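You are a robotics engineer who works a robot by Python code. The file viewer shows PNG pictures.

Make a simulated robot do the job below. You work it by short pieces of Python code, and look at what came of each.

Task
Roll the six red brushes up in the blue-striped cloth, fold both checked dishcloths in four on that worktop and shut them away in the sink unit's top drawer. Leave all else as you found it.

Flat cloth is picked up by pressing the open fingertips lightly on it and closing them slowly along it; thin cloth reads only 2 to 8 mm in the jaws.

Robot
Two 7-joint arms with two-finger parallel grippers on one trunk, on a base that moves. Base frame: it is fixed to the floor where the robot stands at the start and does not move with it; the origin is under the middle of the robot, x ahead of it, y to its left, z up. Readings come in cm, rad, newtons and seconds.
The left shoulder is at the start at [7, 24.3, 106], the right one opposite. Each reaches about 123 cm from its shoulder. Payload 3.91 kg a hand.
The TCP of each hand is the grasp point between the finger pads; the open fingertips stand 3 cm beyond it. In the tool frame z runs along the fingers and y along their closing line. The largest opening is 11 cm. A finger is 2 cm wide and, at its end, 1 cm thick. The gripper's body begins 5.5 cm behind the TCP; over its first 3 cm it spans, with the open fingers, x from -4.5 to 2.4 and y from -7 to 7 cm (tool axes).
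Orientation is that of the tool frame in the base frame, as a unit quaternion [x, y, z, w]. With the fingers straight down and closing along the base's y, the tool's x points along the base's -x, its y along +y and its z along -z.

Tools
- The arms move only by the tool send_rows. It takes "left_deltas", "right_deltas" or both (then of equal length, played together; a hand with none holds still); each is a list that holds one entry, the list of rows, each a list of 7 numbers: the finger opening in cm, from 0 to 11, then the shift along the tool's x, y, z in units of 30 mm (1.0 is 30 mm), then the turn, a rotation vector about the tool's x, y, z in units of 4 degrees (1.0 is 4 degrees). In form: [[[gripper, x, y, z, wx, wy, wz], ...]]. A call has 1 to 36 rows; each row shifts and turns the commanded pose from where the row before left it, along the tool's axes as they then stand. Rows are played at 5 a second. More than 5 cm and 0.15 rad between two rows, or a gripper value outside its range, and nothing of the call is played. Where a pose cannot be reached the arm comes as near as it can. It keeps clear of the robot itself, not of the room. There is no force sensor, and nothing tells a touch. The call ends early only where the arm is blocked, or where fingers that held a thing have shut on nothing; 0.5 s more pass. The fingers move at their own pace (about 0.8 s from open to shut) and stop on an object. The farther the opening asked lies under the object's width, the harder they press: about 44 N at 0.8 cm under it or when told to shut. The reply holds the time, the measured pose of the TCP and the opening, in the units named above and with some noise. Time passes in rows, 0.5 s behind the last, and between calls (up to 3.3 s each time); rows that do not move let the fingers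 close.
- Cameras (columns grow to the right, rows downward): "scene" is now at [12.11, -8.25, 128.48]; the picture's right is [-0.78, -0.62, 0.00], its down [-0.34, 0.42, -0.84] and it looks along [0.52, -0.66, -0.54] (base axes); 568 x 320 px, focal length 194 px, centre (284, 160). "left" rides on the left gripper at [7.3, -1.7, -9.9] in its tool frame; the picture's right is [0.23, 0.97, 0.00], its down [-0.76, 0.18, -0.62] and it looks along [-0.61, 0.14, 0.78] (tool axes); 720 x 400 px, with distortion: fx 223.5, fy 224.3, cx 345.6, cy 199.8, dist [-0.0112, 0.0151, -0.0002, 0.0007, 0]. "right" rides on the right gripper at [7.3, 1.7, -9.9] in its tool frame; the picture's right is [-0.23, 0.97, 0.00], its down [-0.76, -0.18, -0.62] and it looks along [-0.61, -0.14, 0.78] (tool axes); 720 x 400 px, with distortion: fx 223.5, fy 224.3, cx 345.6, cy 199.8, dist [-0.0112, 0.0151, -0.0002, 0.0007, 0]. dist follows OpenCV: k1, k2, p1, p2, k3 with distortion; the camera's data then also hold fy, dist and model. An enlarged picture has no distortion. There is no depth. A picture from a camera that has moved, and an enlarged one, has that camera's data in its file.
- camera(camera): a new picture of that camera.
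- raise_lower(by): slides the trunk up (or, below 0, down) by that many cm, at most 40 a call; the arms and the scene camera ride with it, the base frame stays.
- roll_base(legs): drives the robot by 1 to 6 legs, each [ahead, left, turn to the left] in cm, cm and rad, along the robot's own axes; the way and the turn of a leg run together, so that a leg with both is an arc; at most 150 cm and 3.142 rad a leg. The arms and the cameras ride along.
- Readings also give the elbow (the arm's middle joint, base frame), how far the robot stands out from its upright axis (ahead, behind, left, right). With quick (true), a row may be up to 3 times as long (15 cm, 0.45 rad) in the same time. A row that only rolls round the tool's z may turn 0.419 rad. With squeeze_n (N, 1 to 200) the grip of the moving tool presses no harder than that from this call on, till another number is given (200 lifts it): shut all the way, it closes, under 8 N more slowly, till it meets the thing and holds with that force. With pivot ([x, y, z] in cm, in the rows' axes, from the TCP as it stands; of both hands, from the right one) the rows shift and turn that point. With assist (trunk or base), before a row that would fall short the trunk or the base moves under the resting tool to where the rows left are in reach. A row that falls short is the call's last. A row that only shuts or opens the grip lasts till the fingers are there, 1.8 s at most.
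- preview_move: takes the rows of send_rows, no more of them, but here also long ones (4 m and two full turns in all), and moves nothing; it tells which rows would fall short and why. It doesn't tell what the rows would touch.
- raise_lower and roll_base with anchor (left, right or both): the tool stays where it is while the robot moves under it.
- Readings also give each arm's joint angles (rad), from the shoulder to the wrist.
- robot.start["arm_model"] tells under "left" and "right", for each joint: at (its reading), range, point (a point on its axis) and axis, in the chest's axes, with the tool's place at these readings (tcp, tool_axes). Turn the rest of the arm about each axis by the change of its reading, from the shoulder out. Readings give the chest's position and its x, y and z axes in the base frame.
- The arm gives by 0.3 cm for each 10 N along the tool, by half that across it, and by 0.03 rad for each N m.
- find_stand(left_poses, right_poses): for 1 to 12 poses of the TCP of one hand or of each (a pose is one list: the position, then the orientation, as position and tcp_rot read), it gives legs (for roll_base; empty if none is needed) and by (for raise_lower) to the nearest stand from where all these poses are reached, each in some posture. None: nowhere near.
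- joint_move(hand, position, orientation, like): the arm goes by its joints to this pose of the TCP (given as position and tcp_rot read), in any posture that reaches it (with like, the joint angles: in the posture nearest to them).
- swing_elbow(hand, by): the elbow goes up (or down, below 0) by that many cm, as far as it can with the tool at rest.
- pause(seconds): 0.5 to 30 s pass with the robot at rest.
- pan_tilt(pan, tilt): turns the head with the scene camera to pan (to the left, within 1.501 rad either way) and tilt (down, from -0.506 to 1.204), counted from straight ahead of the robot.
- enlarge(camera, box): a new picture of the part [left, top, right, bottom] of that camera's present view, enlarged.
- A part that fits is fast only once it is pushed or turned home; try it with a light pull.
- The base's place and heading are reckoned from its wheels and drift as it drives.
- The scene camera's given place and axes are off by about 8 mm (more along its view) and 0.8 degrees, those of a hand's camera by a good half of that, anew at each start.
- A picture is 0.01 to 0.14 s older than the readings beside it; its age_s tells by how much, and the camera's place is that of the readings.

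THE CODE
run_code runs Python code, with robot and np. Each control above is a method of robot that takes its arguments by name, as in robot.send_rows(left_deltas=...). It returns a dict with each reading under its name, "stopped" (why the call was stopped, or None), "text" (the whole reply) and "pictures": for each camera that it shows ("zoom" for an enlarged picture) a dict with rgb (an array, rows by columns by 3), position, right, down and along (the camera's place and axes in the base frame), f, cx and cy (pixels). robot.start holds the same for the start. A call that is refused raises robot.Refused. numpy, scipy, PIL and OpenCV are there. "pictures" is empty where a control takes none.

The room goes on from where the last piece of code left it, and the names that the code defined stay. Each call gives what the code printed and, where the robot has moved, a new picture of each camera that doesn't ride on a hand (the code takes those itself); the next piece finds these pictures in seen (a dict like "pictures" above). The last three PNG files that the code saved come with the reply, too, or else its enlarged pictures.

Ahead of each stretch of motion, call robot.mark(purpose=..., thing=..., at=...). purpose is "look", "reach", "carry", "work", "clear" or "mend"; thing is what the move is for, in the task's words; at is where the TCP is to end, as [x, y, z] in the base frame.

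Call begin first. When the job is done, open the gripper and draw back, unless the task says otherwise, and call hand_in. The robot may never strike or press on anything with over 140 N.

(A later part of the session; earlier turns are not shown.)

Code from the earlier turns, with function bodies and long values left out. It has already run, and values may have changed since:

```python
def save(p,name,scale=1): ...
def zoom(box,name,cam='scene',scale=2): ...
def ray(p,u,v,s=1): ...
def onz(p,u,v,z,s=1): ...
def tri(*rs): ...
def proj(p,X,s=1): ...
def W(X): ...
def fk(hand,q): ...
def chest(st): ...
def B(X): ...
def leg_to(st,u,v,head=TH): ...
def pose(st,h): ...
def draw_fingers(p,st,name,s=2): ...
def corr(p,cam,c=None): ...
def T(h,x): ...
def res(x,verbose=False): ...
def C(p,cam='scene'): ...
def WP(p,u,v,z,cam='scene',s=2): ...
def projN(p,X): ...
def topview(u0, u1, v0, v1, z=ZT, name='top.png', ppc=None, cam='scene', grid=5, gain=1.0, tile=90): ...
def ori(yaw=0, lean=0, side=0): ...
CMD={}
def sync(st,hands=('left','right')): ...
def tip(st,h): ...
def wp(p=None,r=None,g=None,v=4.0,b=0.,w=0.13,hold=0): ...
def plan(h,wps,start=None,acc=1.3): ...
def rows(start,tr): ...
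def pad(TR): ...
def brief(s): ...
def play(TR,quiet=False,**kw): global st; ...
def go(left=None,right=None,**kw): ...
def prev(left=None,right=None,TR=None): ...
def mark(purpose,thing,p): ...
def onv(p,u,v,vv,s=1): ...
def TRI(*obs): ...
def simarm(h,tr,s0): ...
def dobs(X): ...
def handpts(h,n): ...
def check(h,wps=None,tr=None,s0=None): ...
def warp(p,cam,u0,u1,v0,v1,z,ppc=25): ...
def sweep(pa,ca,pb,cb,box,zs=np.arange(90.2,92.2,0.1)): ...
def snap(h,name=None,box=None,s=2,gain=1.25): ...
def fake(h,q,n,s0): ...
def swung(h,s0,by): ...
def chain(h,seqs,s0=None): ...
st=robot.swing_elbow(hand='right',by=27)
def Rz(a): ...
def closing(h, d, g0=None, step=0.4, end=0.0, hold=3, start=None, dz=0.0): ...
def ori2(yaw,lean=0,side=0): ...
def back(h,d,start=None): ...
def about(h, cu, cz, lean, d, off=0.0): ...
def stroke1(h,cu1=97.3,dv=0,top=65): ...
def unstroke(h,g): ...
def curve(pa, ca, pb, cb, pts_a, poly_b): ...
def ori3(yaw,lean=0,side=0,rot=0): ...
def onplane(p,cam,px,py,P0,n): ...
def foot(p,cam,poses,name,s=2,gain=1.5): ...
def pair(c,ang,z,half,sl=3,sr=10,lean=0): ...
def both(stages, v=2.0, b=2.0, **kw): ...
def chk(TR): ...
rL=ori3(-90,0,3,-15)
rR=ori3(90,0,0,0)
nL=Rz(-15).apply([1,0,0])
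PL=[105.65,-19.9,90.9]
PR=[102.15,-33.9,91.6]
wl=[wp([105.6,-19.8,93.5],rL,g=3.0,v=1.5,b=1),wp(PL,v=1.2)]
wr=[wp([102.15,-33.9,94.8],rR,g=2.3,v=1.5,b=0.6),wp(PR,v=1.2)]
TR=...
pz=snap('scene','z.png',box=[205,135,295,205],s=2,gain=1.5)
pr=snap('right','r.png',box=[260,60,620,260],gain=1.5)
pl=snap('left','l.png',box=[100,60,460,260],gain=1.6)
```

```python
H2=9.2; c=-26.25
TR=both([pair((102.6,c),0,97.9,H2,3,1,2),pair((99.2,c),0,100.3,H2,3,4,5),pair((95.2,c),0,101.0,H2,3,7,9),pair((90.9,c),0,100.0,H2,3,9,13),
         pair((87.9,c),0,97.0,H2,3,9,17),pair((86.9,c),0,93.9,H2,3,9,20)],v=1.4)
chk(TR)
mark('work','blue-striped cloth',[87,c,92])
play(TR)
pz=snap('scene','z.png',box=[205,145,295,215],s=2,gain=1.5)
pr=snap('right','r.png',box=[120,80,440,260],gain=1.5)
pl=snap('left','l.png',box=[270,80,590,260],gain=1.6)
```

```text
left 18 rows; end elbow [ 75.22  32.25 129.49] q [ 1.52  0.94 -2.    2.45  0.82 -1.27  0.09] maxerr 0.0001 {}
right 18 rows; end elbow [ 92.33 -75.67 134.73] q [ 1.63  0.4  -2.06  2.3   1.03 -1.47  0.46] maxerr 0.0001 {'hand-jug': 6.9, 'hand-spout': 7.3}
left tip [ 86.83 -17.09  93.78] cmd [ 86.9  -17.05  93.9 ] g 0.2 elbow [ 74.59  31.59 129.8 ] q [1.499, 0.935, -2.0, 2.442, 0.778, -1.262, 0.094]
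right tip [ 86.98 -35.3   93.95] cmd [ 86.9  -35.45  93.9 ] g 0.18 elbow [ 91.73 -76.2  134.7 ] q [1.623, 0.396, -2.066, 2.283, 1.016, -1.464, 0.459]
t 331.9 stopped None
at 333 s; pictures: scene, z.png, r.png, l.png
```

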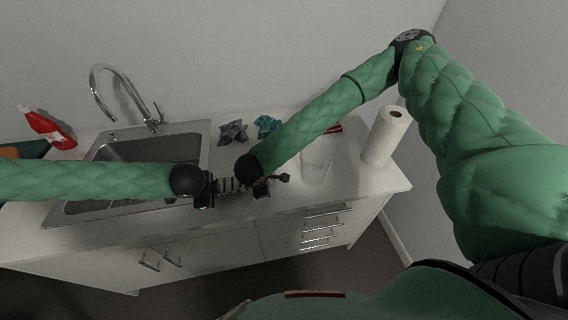

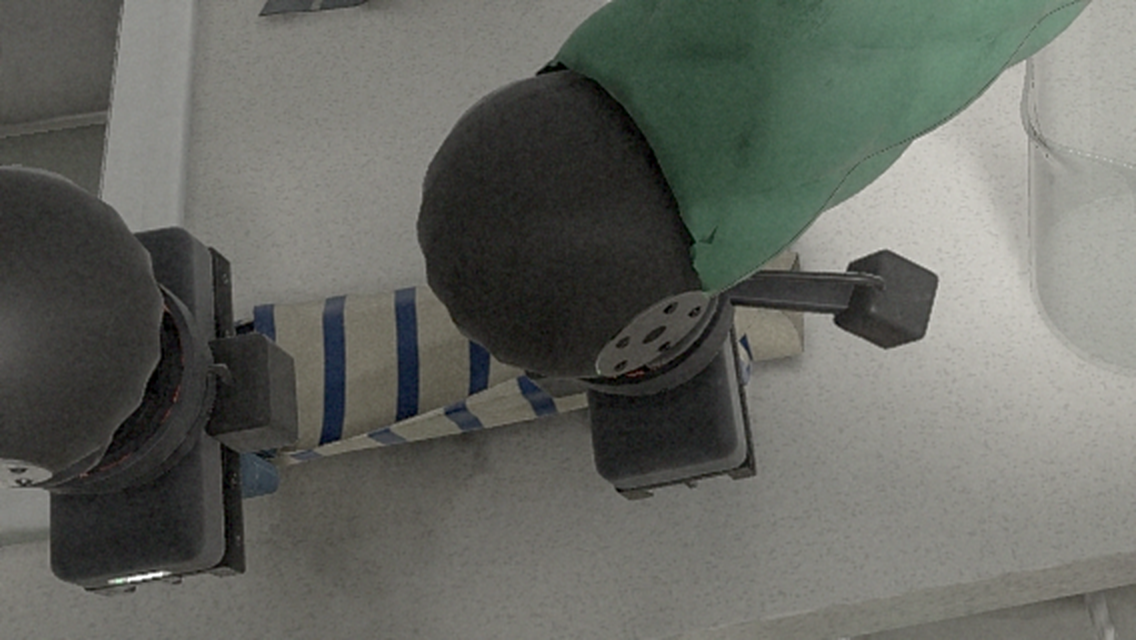

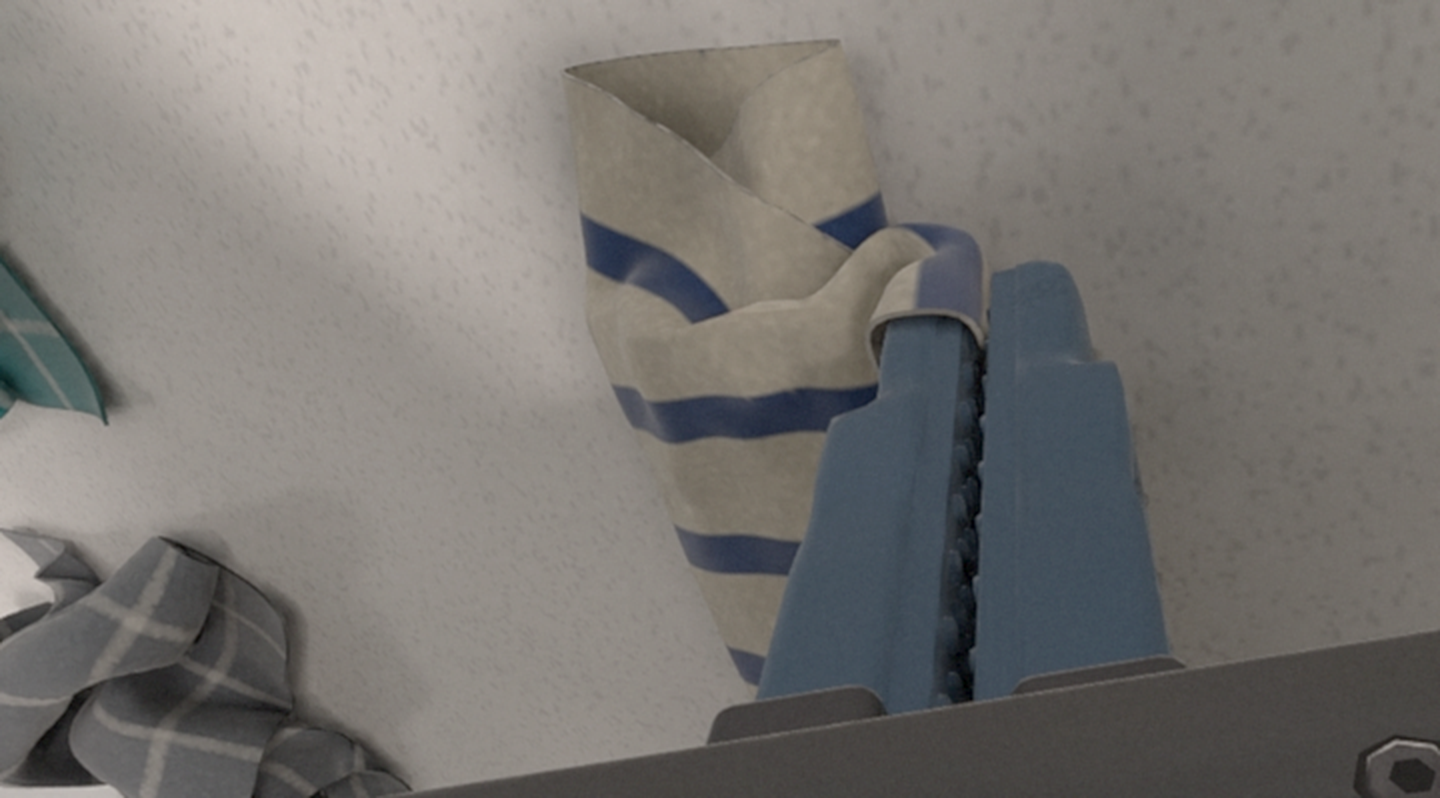

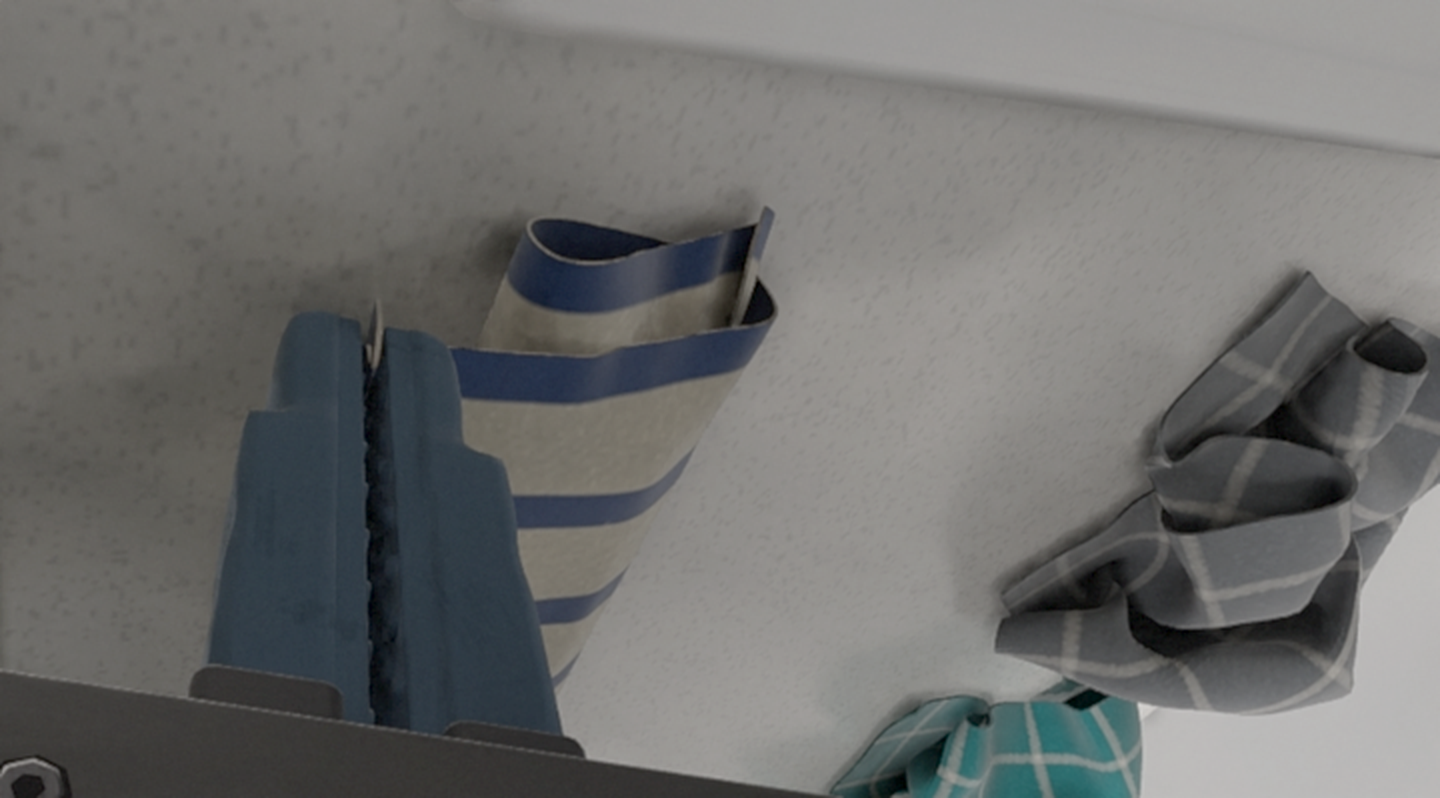

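```python
TR=both([pair((87.3,c),0,92.6,H2,3,10,16),pair((87.7,c),0,91.9,H2,3,11,12)],v=0.8)
e=TR['right'][-1]
tr2=plan('right',[wp(e['p']+[-0.3,0,0],g=1.4,v=0.3,hold=2),wp([87.2,-39.6,91.9],ori3(90,12,16,0),v=0.8)],start=e)
TR['right']+=tr2
chk(TR)
play(TR)
pz=snap('scene','z.png',box=[205,145,295,215],s=2,gain=1.5)
pr=snap('right','r.png',box=[120,80,440,260],gain=1.5)
pl=snap('left','l.png',box=[270,80,590,260],gain=1.6)
```

```text
left 3 rows; end elbow [ 76.03  31.43 129.58] q [ 1.51  0.91 -2.    2.36  0.98 -1.22 -0.  ] maxerr 0.0 {}
right 12 rows; end elbow [ 91.48 -77.32 134.78] q [ 1.62  0.43 -2.1   2.23  1.16 -1.47  0.34] maxerr 0.0001 {'hand-jug': 4.3, 'hand-spout': 4.2}
left tip [ 87.69 -17.03  91.79] cmd [ 87.7  -17.05  91.9 ] g 0.2 elbow [ 75.4   30.95 129.9 ] q [1.497, 0.916, -1.997, 2.356, 0.949, -1.208, 0.002]
right tip [ 87.29 -39.57  91.9 ] cmd [ 87.2 -39.6  91.9] g 1.36 elbow [ 91.07 -77.99 134.7 ] q [1.618, 0.431, -2.098, 2.225, 1.161, -1.473, 0.344]
t 339.2 stopped None
at 340 s; pictures: scene, z.png, r.png, l.png
```

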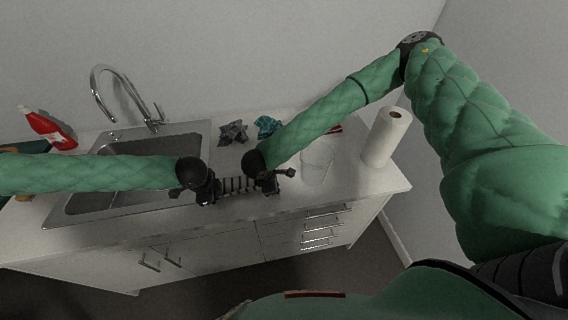

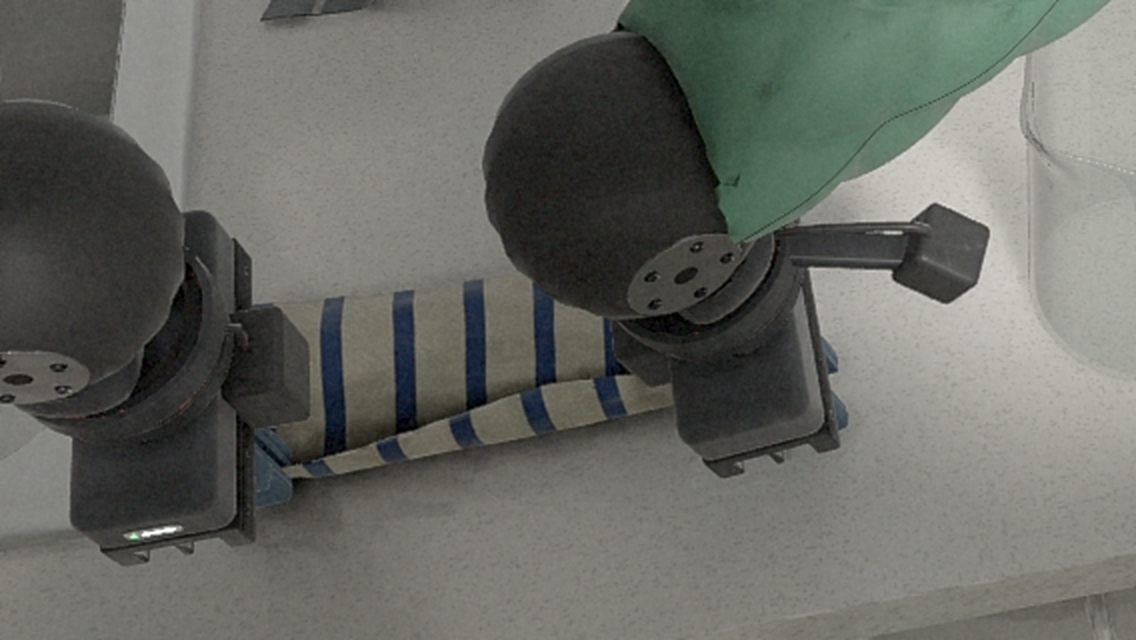

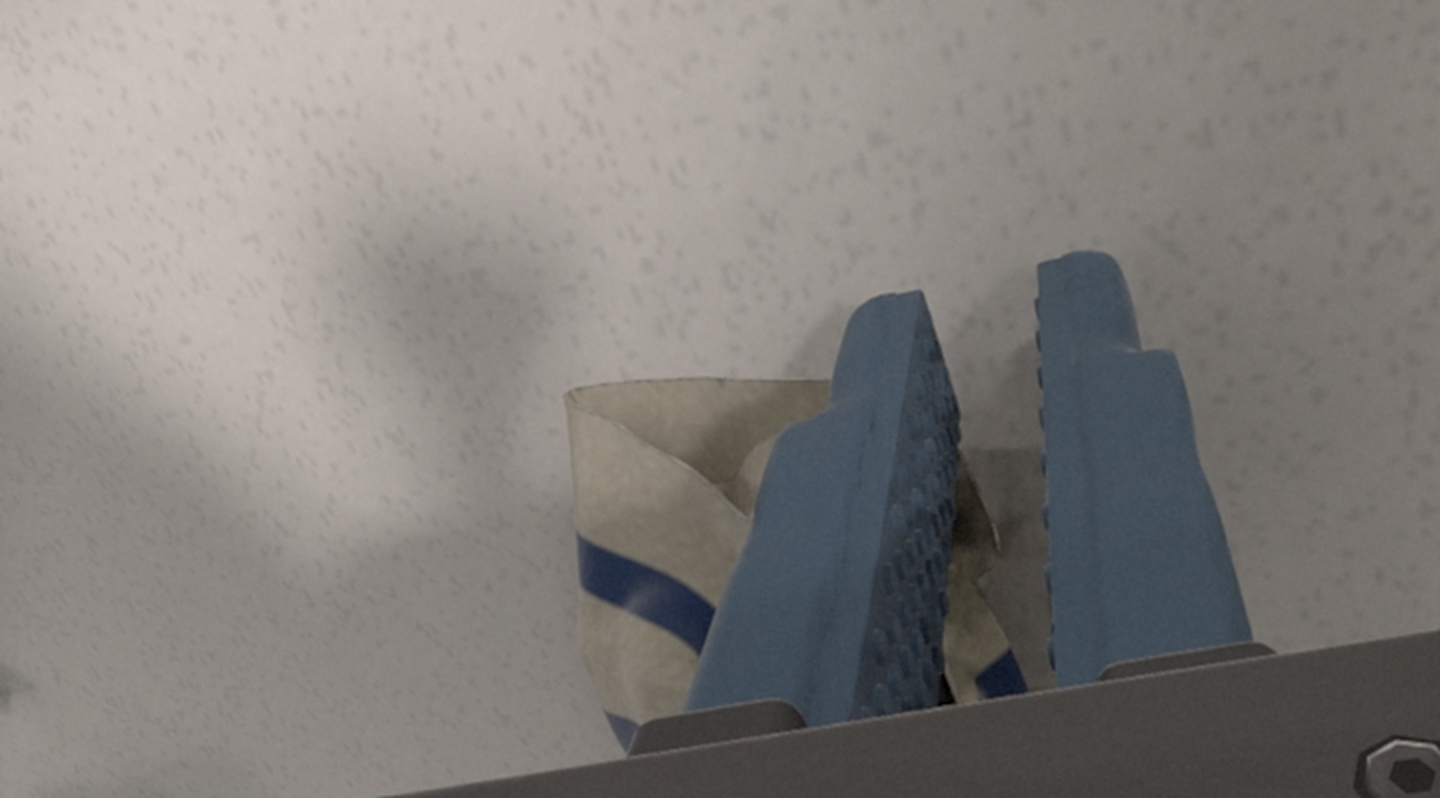

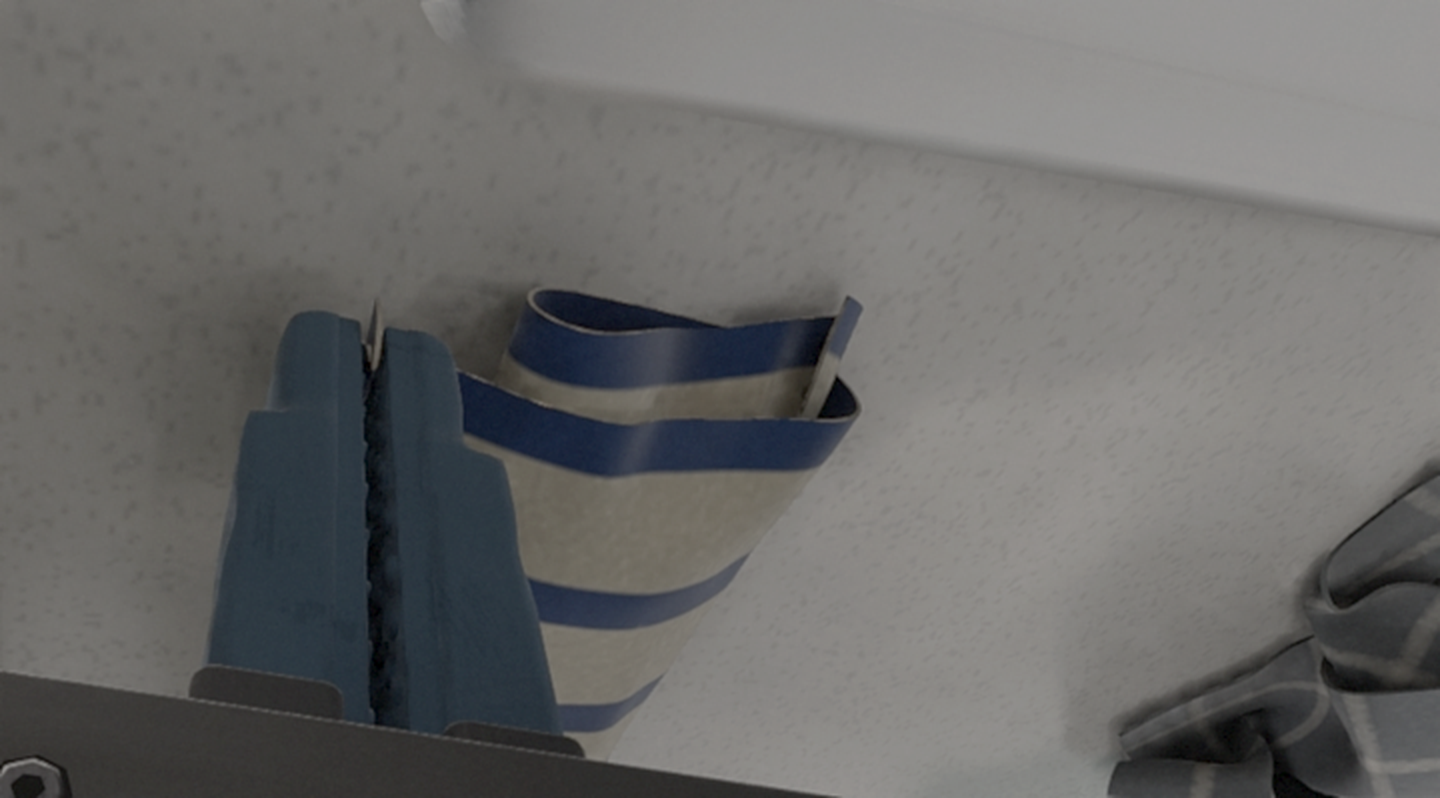

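```python
wl=[wp(CMD['left']['p']+[-0.5,0,0],g=1.8,v=0.3,hold=2),wp([86.6,-16.6,95.5],v=1.5,b=1.5),wp([90.5,-16.0,97.5],ori3(-90,0,8,0),g=5,v=2)]
wr=[wp(hold=3),wp([87.0,-39.4,95.5],v=1.5,b=1.5),wp([90.5,-37.8,97.5],ori3(90,0,10,0),g=5,v=2)]
check('left',wl); check('right',wr)
mark('reach','blue-striped cloth',[92,-27,91.5])
go(left=wl,right=wr)
pz=snap('scene','z.png',box=[205,155,285,205],s=2,gain=1.5)
pr=snap('right','r.png',box=[200,100,480,260],gain=1.5)
pl=snap('left','l.png',box=[230,100,510,260],gain=1.6)
```

```text
left 10 rows; end elbow [ 74.34  32.96 133.16] q [ 1.59  0.96 -1.92  2.25  1.4  -1.18 -0.27] maxerr 0.0001 {}
right 9 rows; end elbow [ 90.03 -80.6  137.12] q [ 1.66  0.5  -1.97  2.14  1.45 -1.4   0.08] maxerr 0.0001 {'hand-jug': 4.3, 'hand-spout': 4.2}
left tip [ 90.51 -16.02  97.42] cmd [ 90.5 -16.   97.5] g 4.99 elbow [ 73.83  32.36 133.6 ] q [1.59, 0.96, -1.923, 2.258, 1.384, -1.171, -0.264]
right tip [ 90.64 -37.78  97.5 ] cmd [ 90.5 -37.8  97.5] g 4.97 elbow [ 89.68 -81.17 136.7 ] q [1.651, 0.499, -1.965, 2.136, 1.443, -1.407, 0.082]
t 343.1 stopped None
at 343 s; pictures: scene, z.png, r.png, l.png
```

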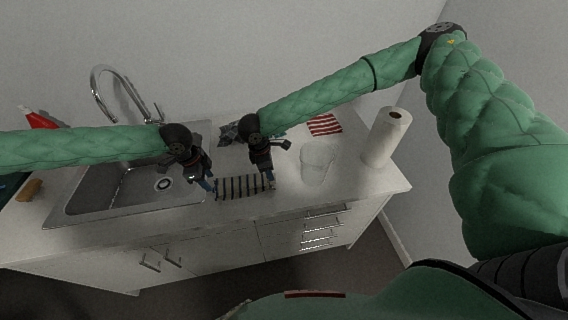

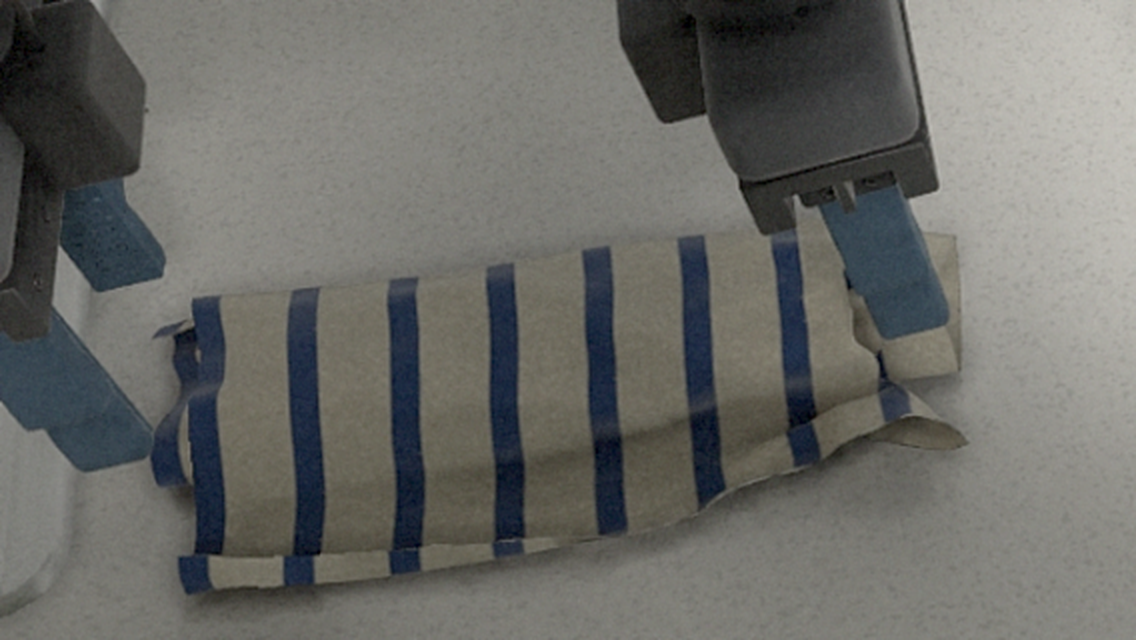

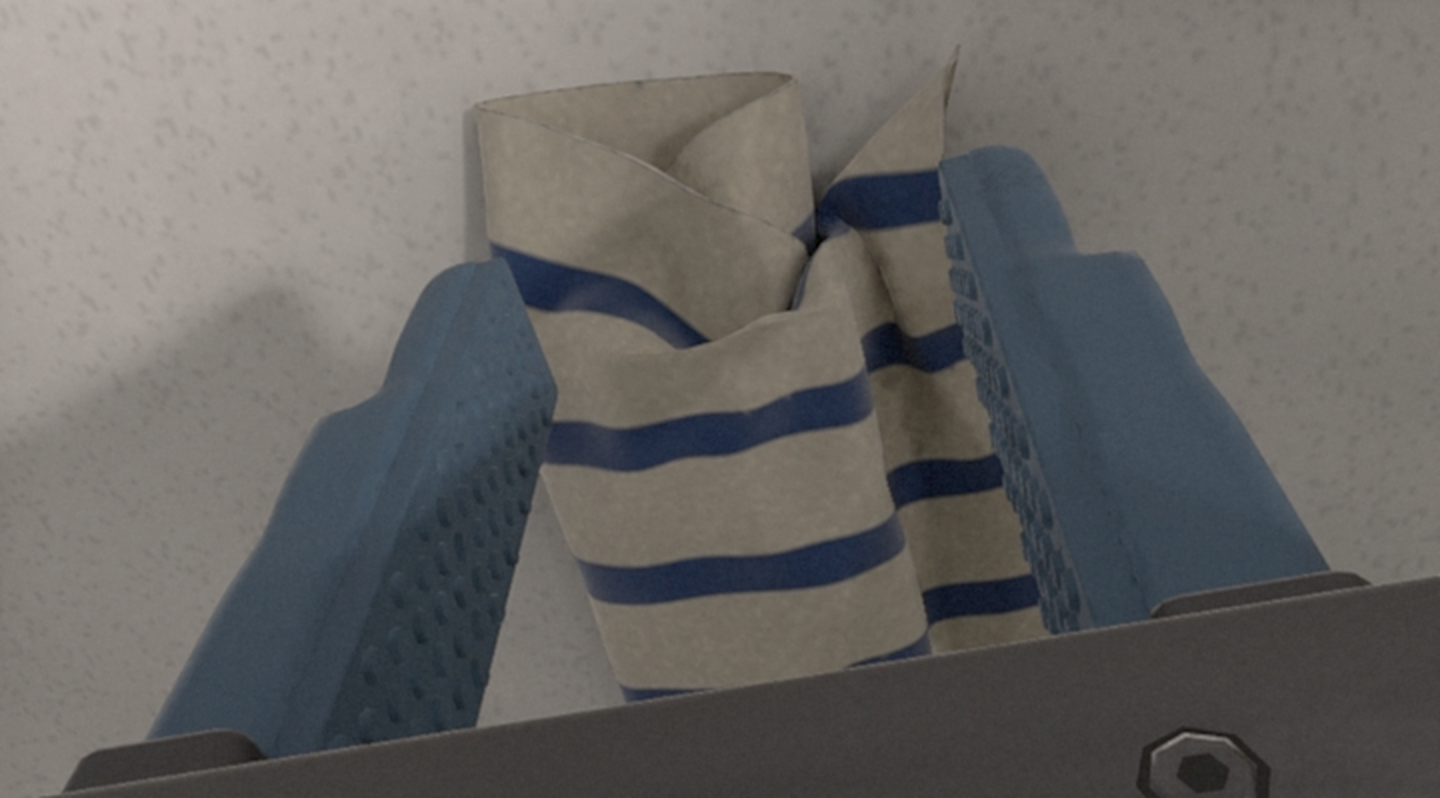

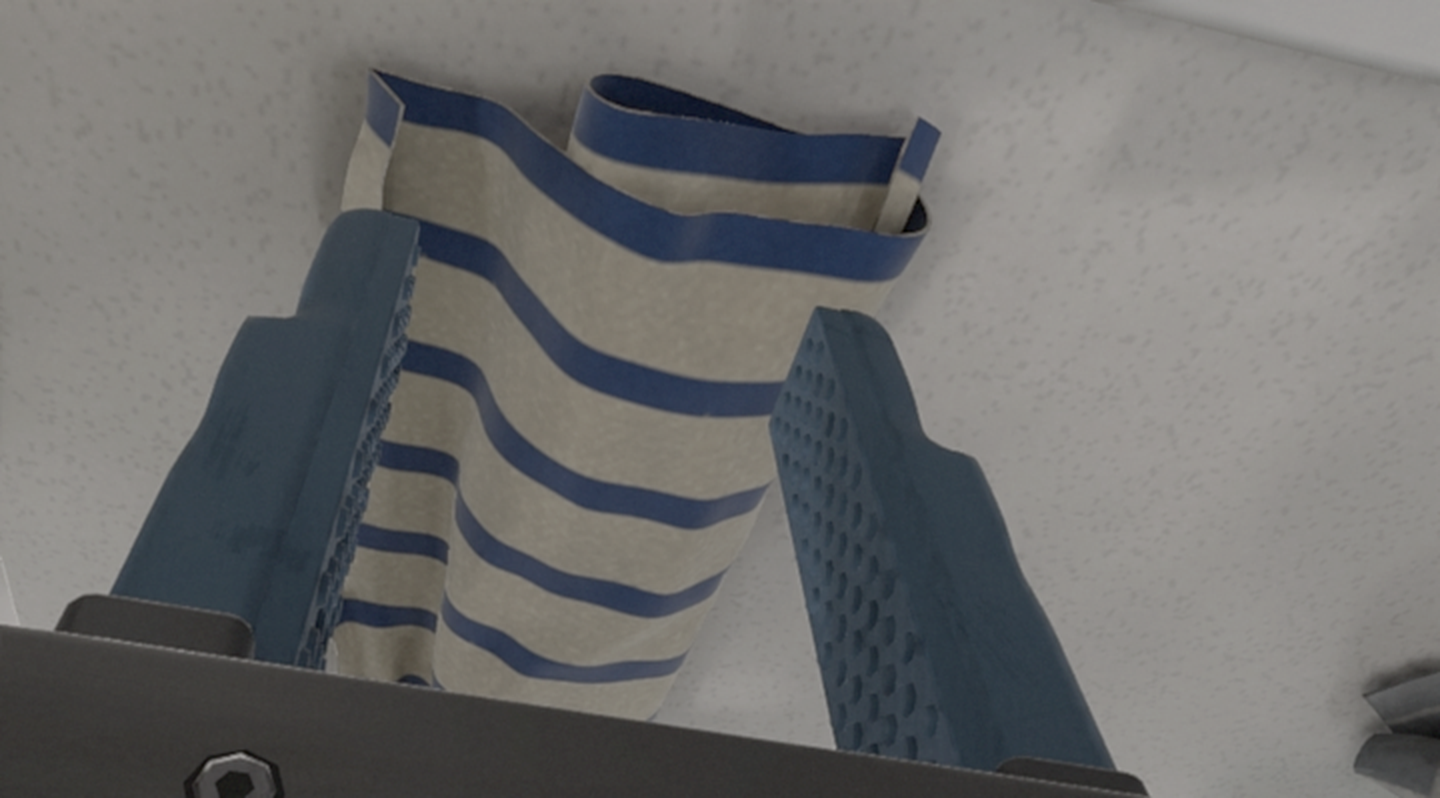

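```python
for nm,a,b in (('L inner near',(155,482),(591,84)),('L outer far',(193,298),(929,220)),('L tail corner',(179,557),(404,107)),('L tail bend',(186,594),(373,69))):
    print(nm,TRI(('scene',pz,*a),('left',pl,*b)))
for nm,a,b in (('R far',(956,236),(477,104)),('R near',(960,372),(793,74)),('R tail corner',(969,443),(959,44))):
    print(nm,TRI(('scene',pz,*a),('right',pr,*b)))
o=topview(74,104,20,-46,z=91.2,gain=1.5,grid=2)
PL=[93.3,-17.2,91.3]; PR=[93.1,-37.3,91.35]
rL=ori3(-90,0,3,0); rR=ori3(90,0,8,0)
foot(pl,'left',[(PL,rL,6.6)],'l.png'); foot(pr,'right',[(PR,rR,6.2)],'r.png')
```

```text
L inner near (array([ 89.91, -15.47,  91.96]), [0.06, 0.06])
L outer far (array([ 96.09, -16.34,  92.37]), [0.02, 0.02])
L tail corner (array([ 87.04, -16.39,  92.26]), [0.08, 0.08])
L tail bend (array([ 86.39, -16.37,  91.3 ]), [0.08, 0.08])
R far (array([ 94.79, -39.87,  91.53]), [0.07, 0.07])
R near (array([ 89.68, -39.2 ,  91.45]), [0.09, 0.09])
R tail corner (array([ 87.06, -39.07,  91.54]), [0.09, 0.09])
top.png px/cm 19.7 u=104-y/ppc v=20-x/ppc
at 343 s; pictures: top.png, l.png, r.png
```

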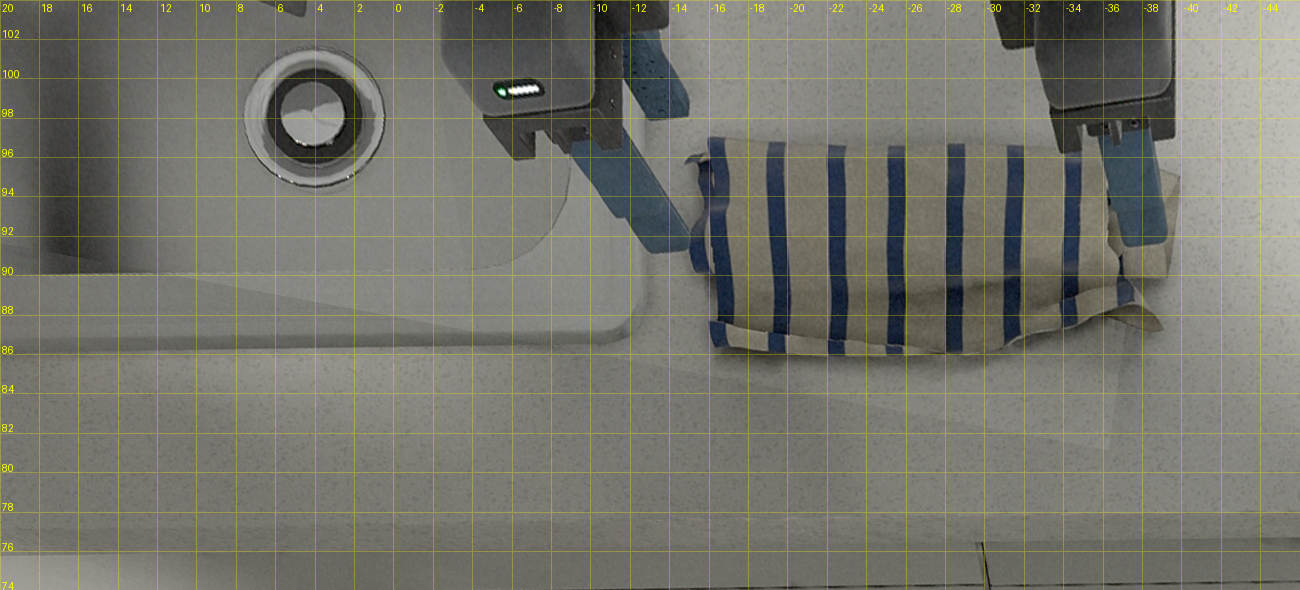

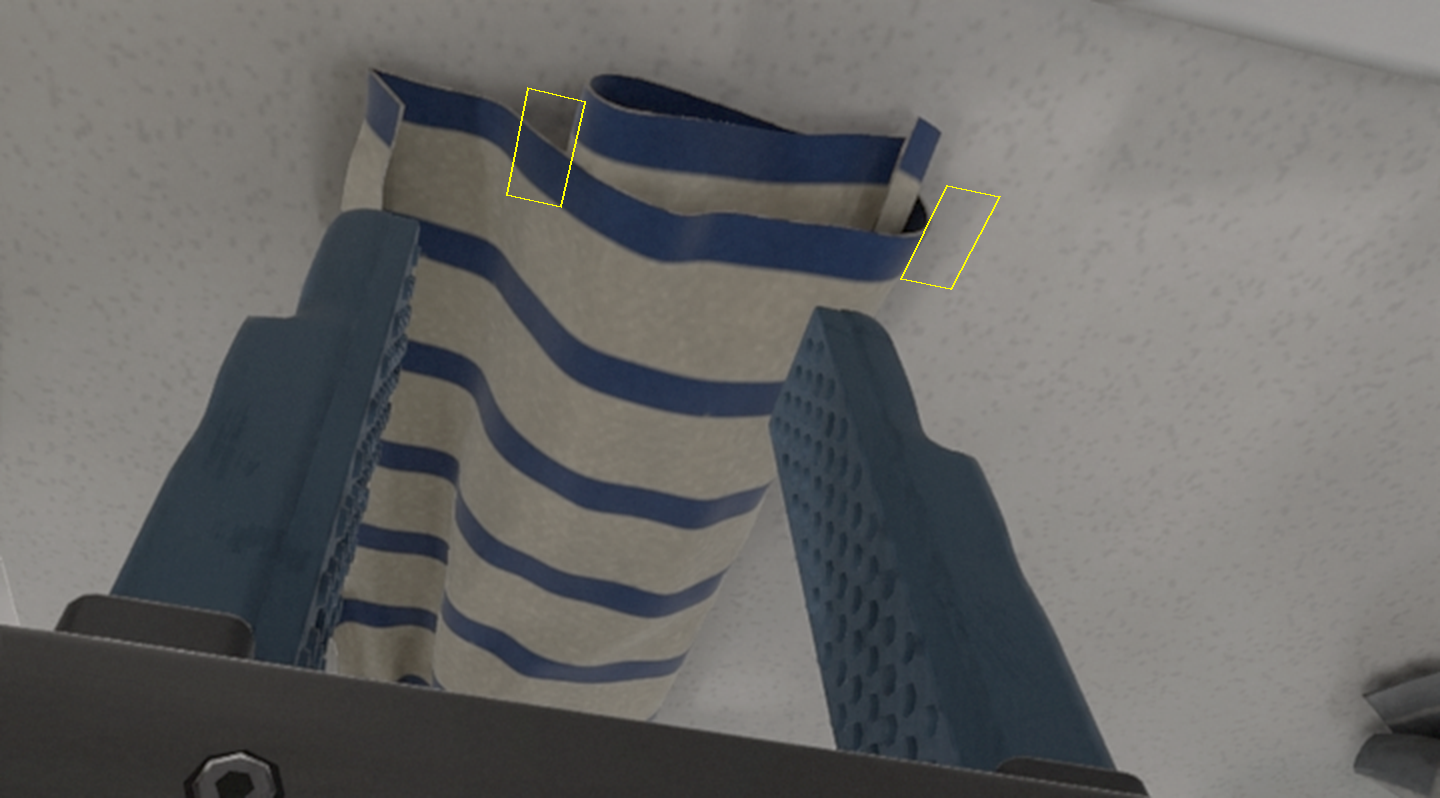

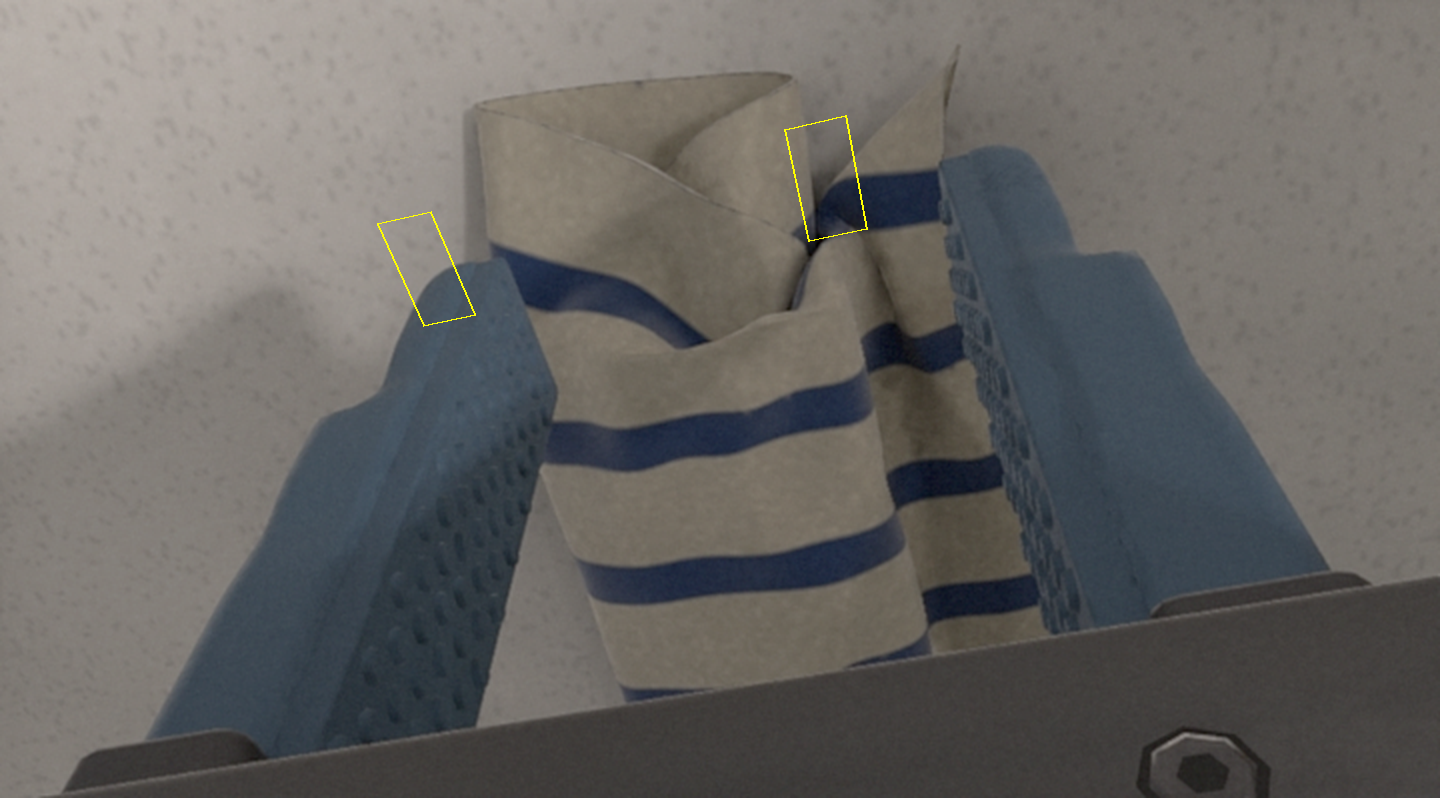

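```python
sync(st)
PL=np.array([93.05,-16.9,91.35]); PR=np.array([92.4,-37.6,91.4])
wl=[wp([93.05,-16.85,94.6],rL,g=6.8,v=2,b=1),wp(PL,v=1.3)]
wr=[wp([92.4,-37.6,94.6],rR,g=6.0,v=2,b=1),wp(PR,v=1.3)]
check('left',wl); check('right',wr)
go(left=wl,right=wr,quiet=True)
def symclose(h,p1,g1=1.6,n=8):
    c=CMD[h]; return [dict(p=c['p']+(np.array(p1)-c['p'])*(k+1)/n,r=c['r'],g=float(c['g']+(g1-c['g'])*(k+1)/n)) for k in range(n)]
play({'left':symclose('left',[92.5,-17.05,91.4],2.0),'right':symclose('right',[92.3,-37.45,91.45],2.0)},squeeze_n=15)
pz=snap('scene','z.png',box=[205,155,285,205],s=2,gain=1.5)
pr=snap('right','r.png',box=[240,100,440,220],gain=1.5)
pl=snap('left','l.png',box=[250,100,450,220],gain=1.6)
```

```text
left 6 rows; end elbow [ 78.35  29.38 130.94] q [ 1.53  0.86 -1.97  2.15  1.32 -1.19 -0.24] maxerr 0.0001 {}
right 5 rows; end elbow [ 90.26 -80.38 133.  ] q [ 1.57  0.49 -2.    2.06  1.36 -1.33  0.04] maxerr 0.0001 {'hand-jug': 1.4, 'hand-spout': 1.9, 'arm-jug': 7.1, 'arm-spout': 7.5}
left tip [ 92.48 -17.04  91.43] cmd [ 92.5  -17.05  91.4 ] g 2.02 elbow [ 77.59  29.05 131.3 ] q [1.541, 0.864, -1.97, 2.171, 1.311, -1.18, -0.218]
right tip [ 92.26 -37.43  91.47] cmd [ 92.3  -37.45  91.45] g 1.85 elbow [ 89.93 -80.74 133.  ] q [1.587, 0.489, -2.004, 2.068, 1.372, -1.33, 0.044]
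t 358.5 stopped None
at 359 s; pictures: scene, z.png, r.png, l.png
```

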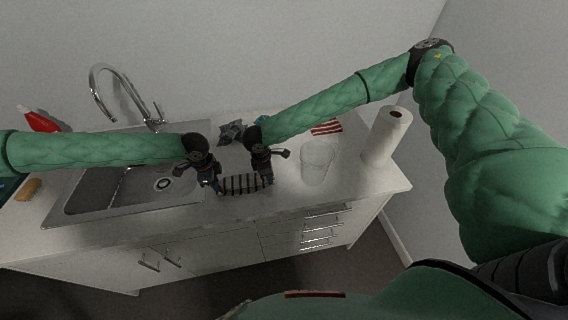

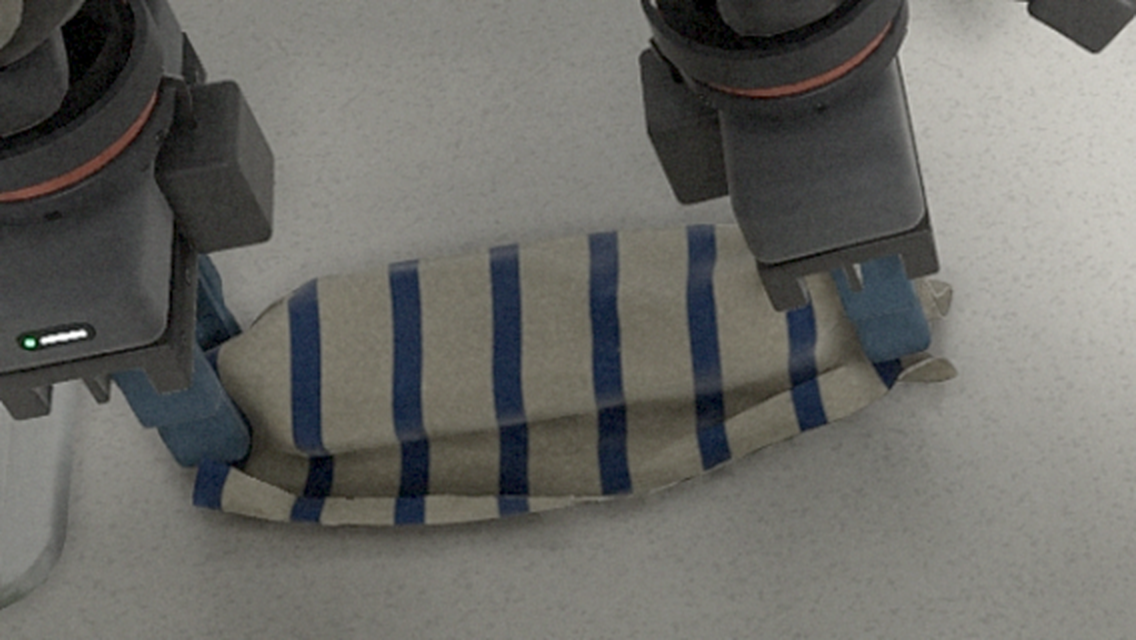

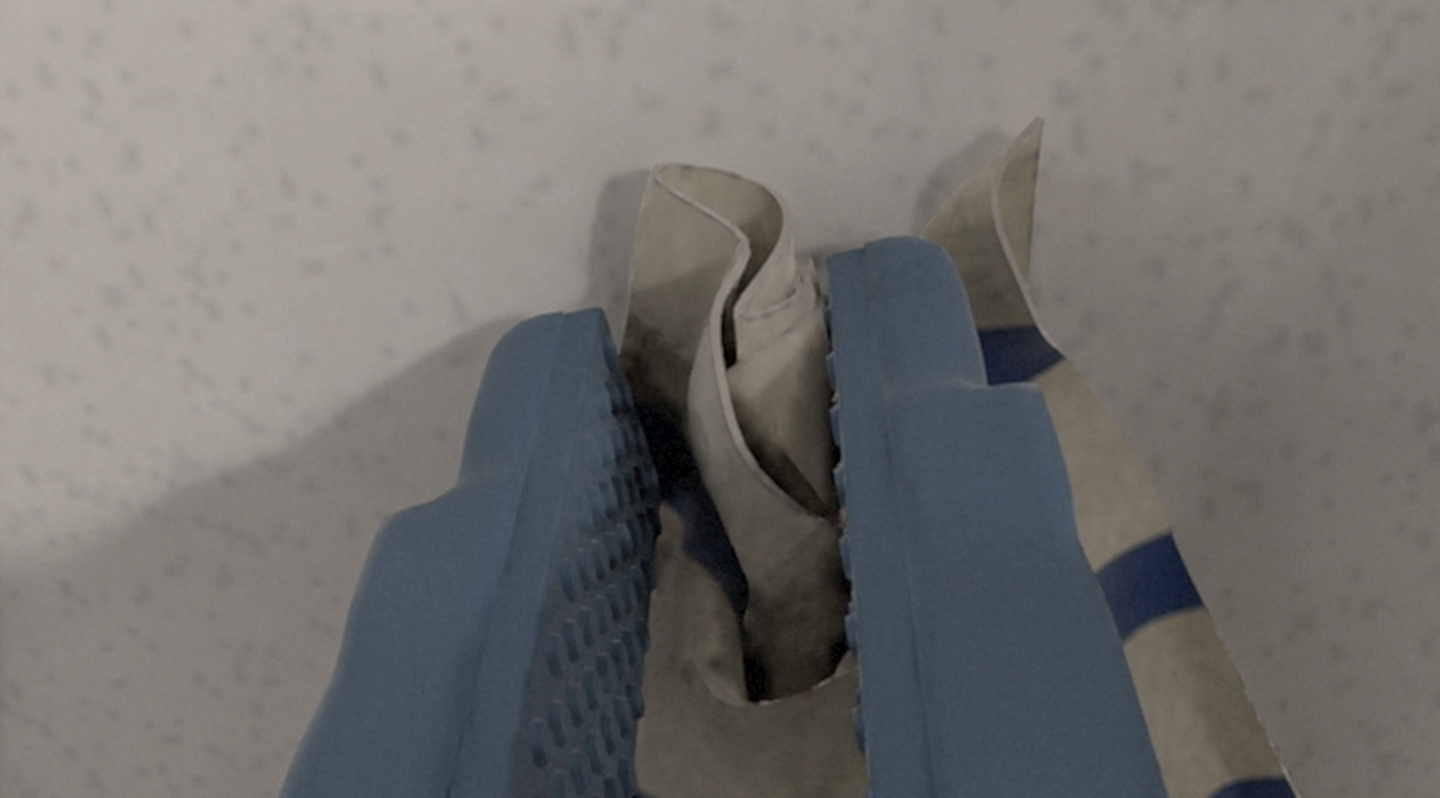

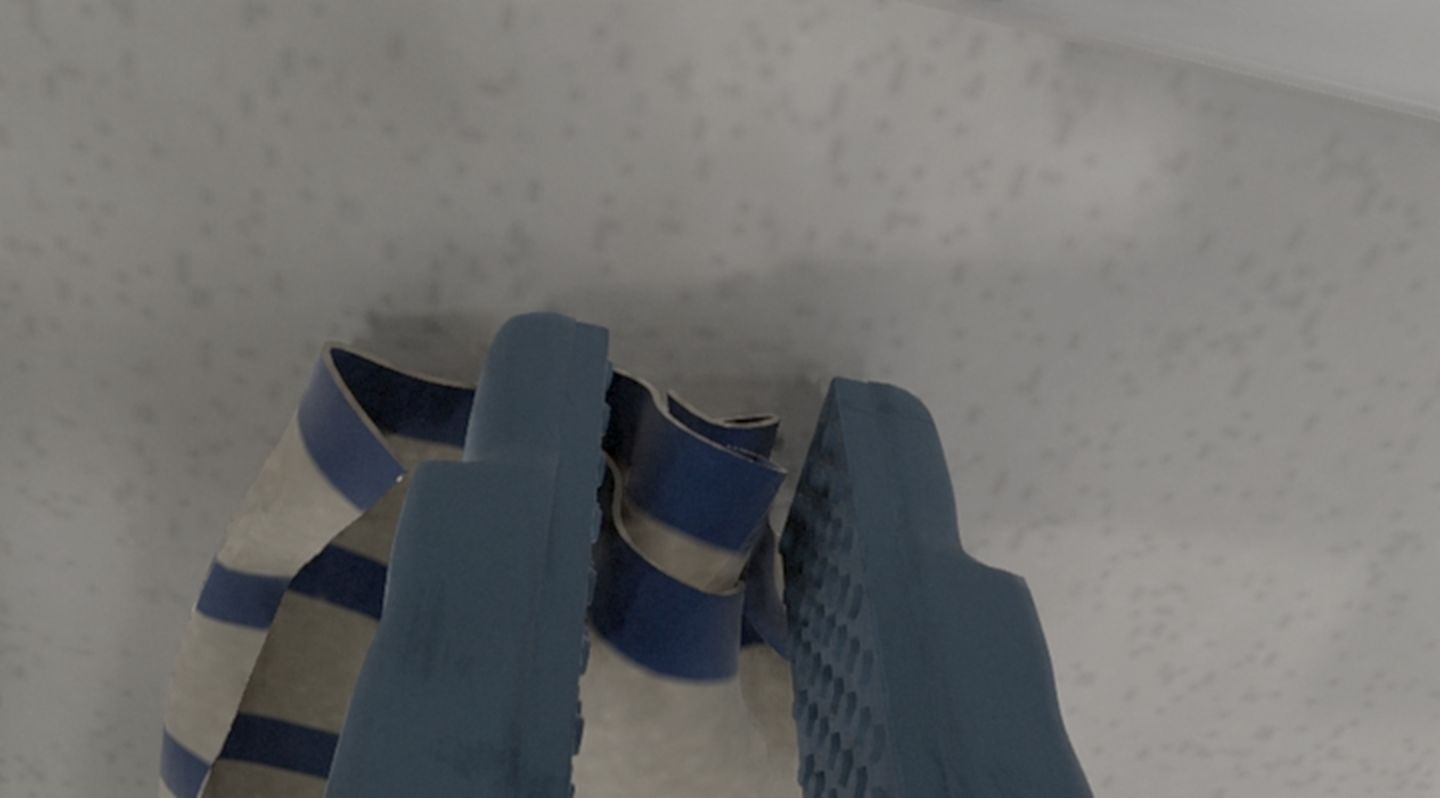

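```python
def cl(h,dv):
    c=CMD[h]; return [dict(p=c['p']+np.array([0,dv,0.05])*min(1,(k+1)/3),r=c['r'],g=g) for k,g in enumerate((1.6,1.25,0,0,0,0))]
play({'left':cl('left',-0.15),'right':cl('right',0.15)},squeeze_n=15)
Hh=(CMD['left']['p'][1]-CMD['right']['p'][1])/2; cv=(CMD['left']['p'][1]+CMD['right']['p'][1])/2
mark('work','blue-striped cloth',[92.4,cv,97])
TR=both([pair((92.4,cv),0,94,Hh,3,9,0),pair((92.4,cv+1),0,97.3,Hh,3,9,0)],v=1.0); chk(TR); play(TR)
pz=snap('scene','z.png',box=[205,150,285,200],s=2,gain=1.5)
pr=snap('right','r.png',box=[220,100,460,240],gain=1.5)
pl=snap('left','l.png',box=[230,100,470,240],gain=1.6)
```

```text
left tip [ 92.49 -17.15  91.43] cmd [ 92.5  -17.2   91.45] g 0.44 elbow [ 77.76  28.9  131.2 ] q [1.539, 0.862, -1.967, 2.168, 1.316, -1.182, -0.222]
right tip [ 92.27 -37.23  91.58] cmd [ 92.3 -37.3  91.5] g 0.44 elbow [ 89.99 -80.61 133.  ] q [1.587, 0.485, -2.002, 2.068, 1.37, -1.332, 0.047]
t 361.1 stopped None
left 7 rows; end elbow [ 76.89  30.86 133.73] q [ 1.62  0.9  -1.93  2.21  1.4  -1.25 -0.25] maxerr 0.0001 {}
right 7 rows; end elbow [ 90.59 -79.58 136.59] q [ 1.65  0.48 -1.95  2.09  1.47 -1.39  0.05] maxerr 0.0001 {'hand-jug': 2.0, 'hand-spout': 2.4}
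left tip [ 92.37 -16.13  97.28] cmd [ 92.4 -16.2  97.3] g 0.44 elbow [ 76.13  30.5  134.2 ] q [1.606, 0.904, -1.93, 2.213, 1.395, -1.237, -0.244]
right tip [ 92.34 -36.24  97.4 ] cmd [ 92.4 -36.3  97.3] g 0.44 elbow [ 90.2  -80.09 136.7 ] q [1.649, 0.476, -1.957, 2.089, 1.459, -1.389, 0.047]
t 363.8 stopped None
at 365 s; pictures: scene, z.png, r.png, l.png
```

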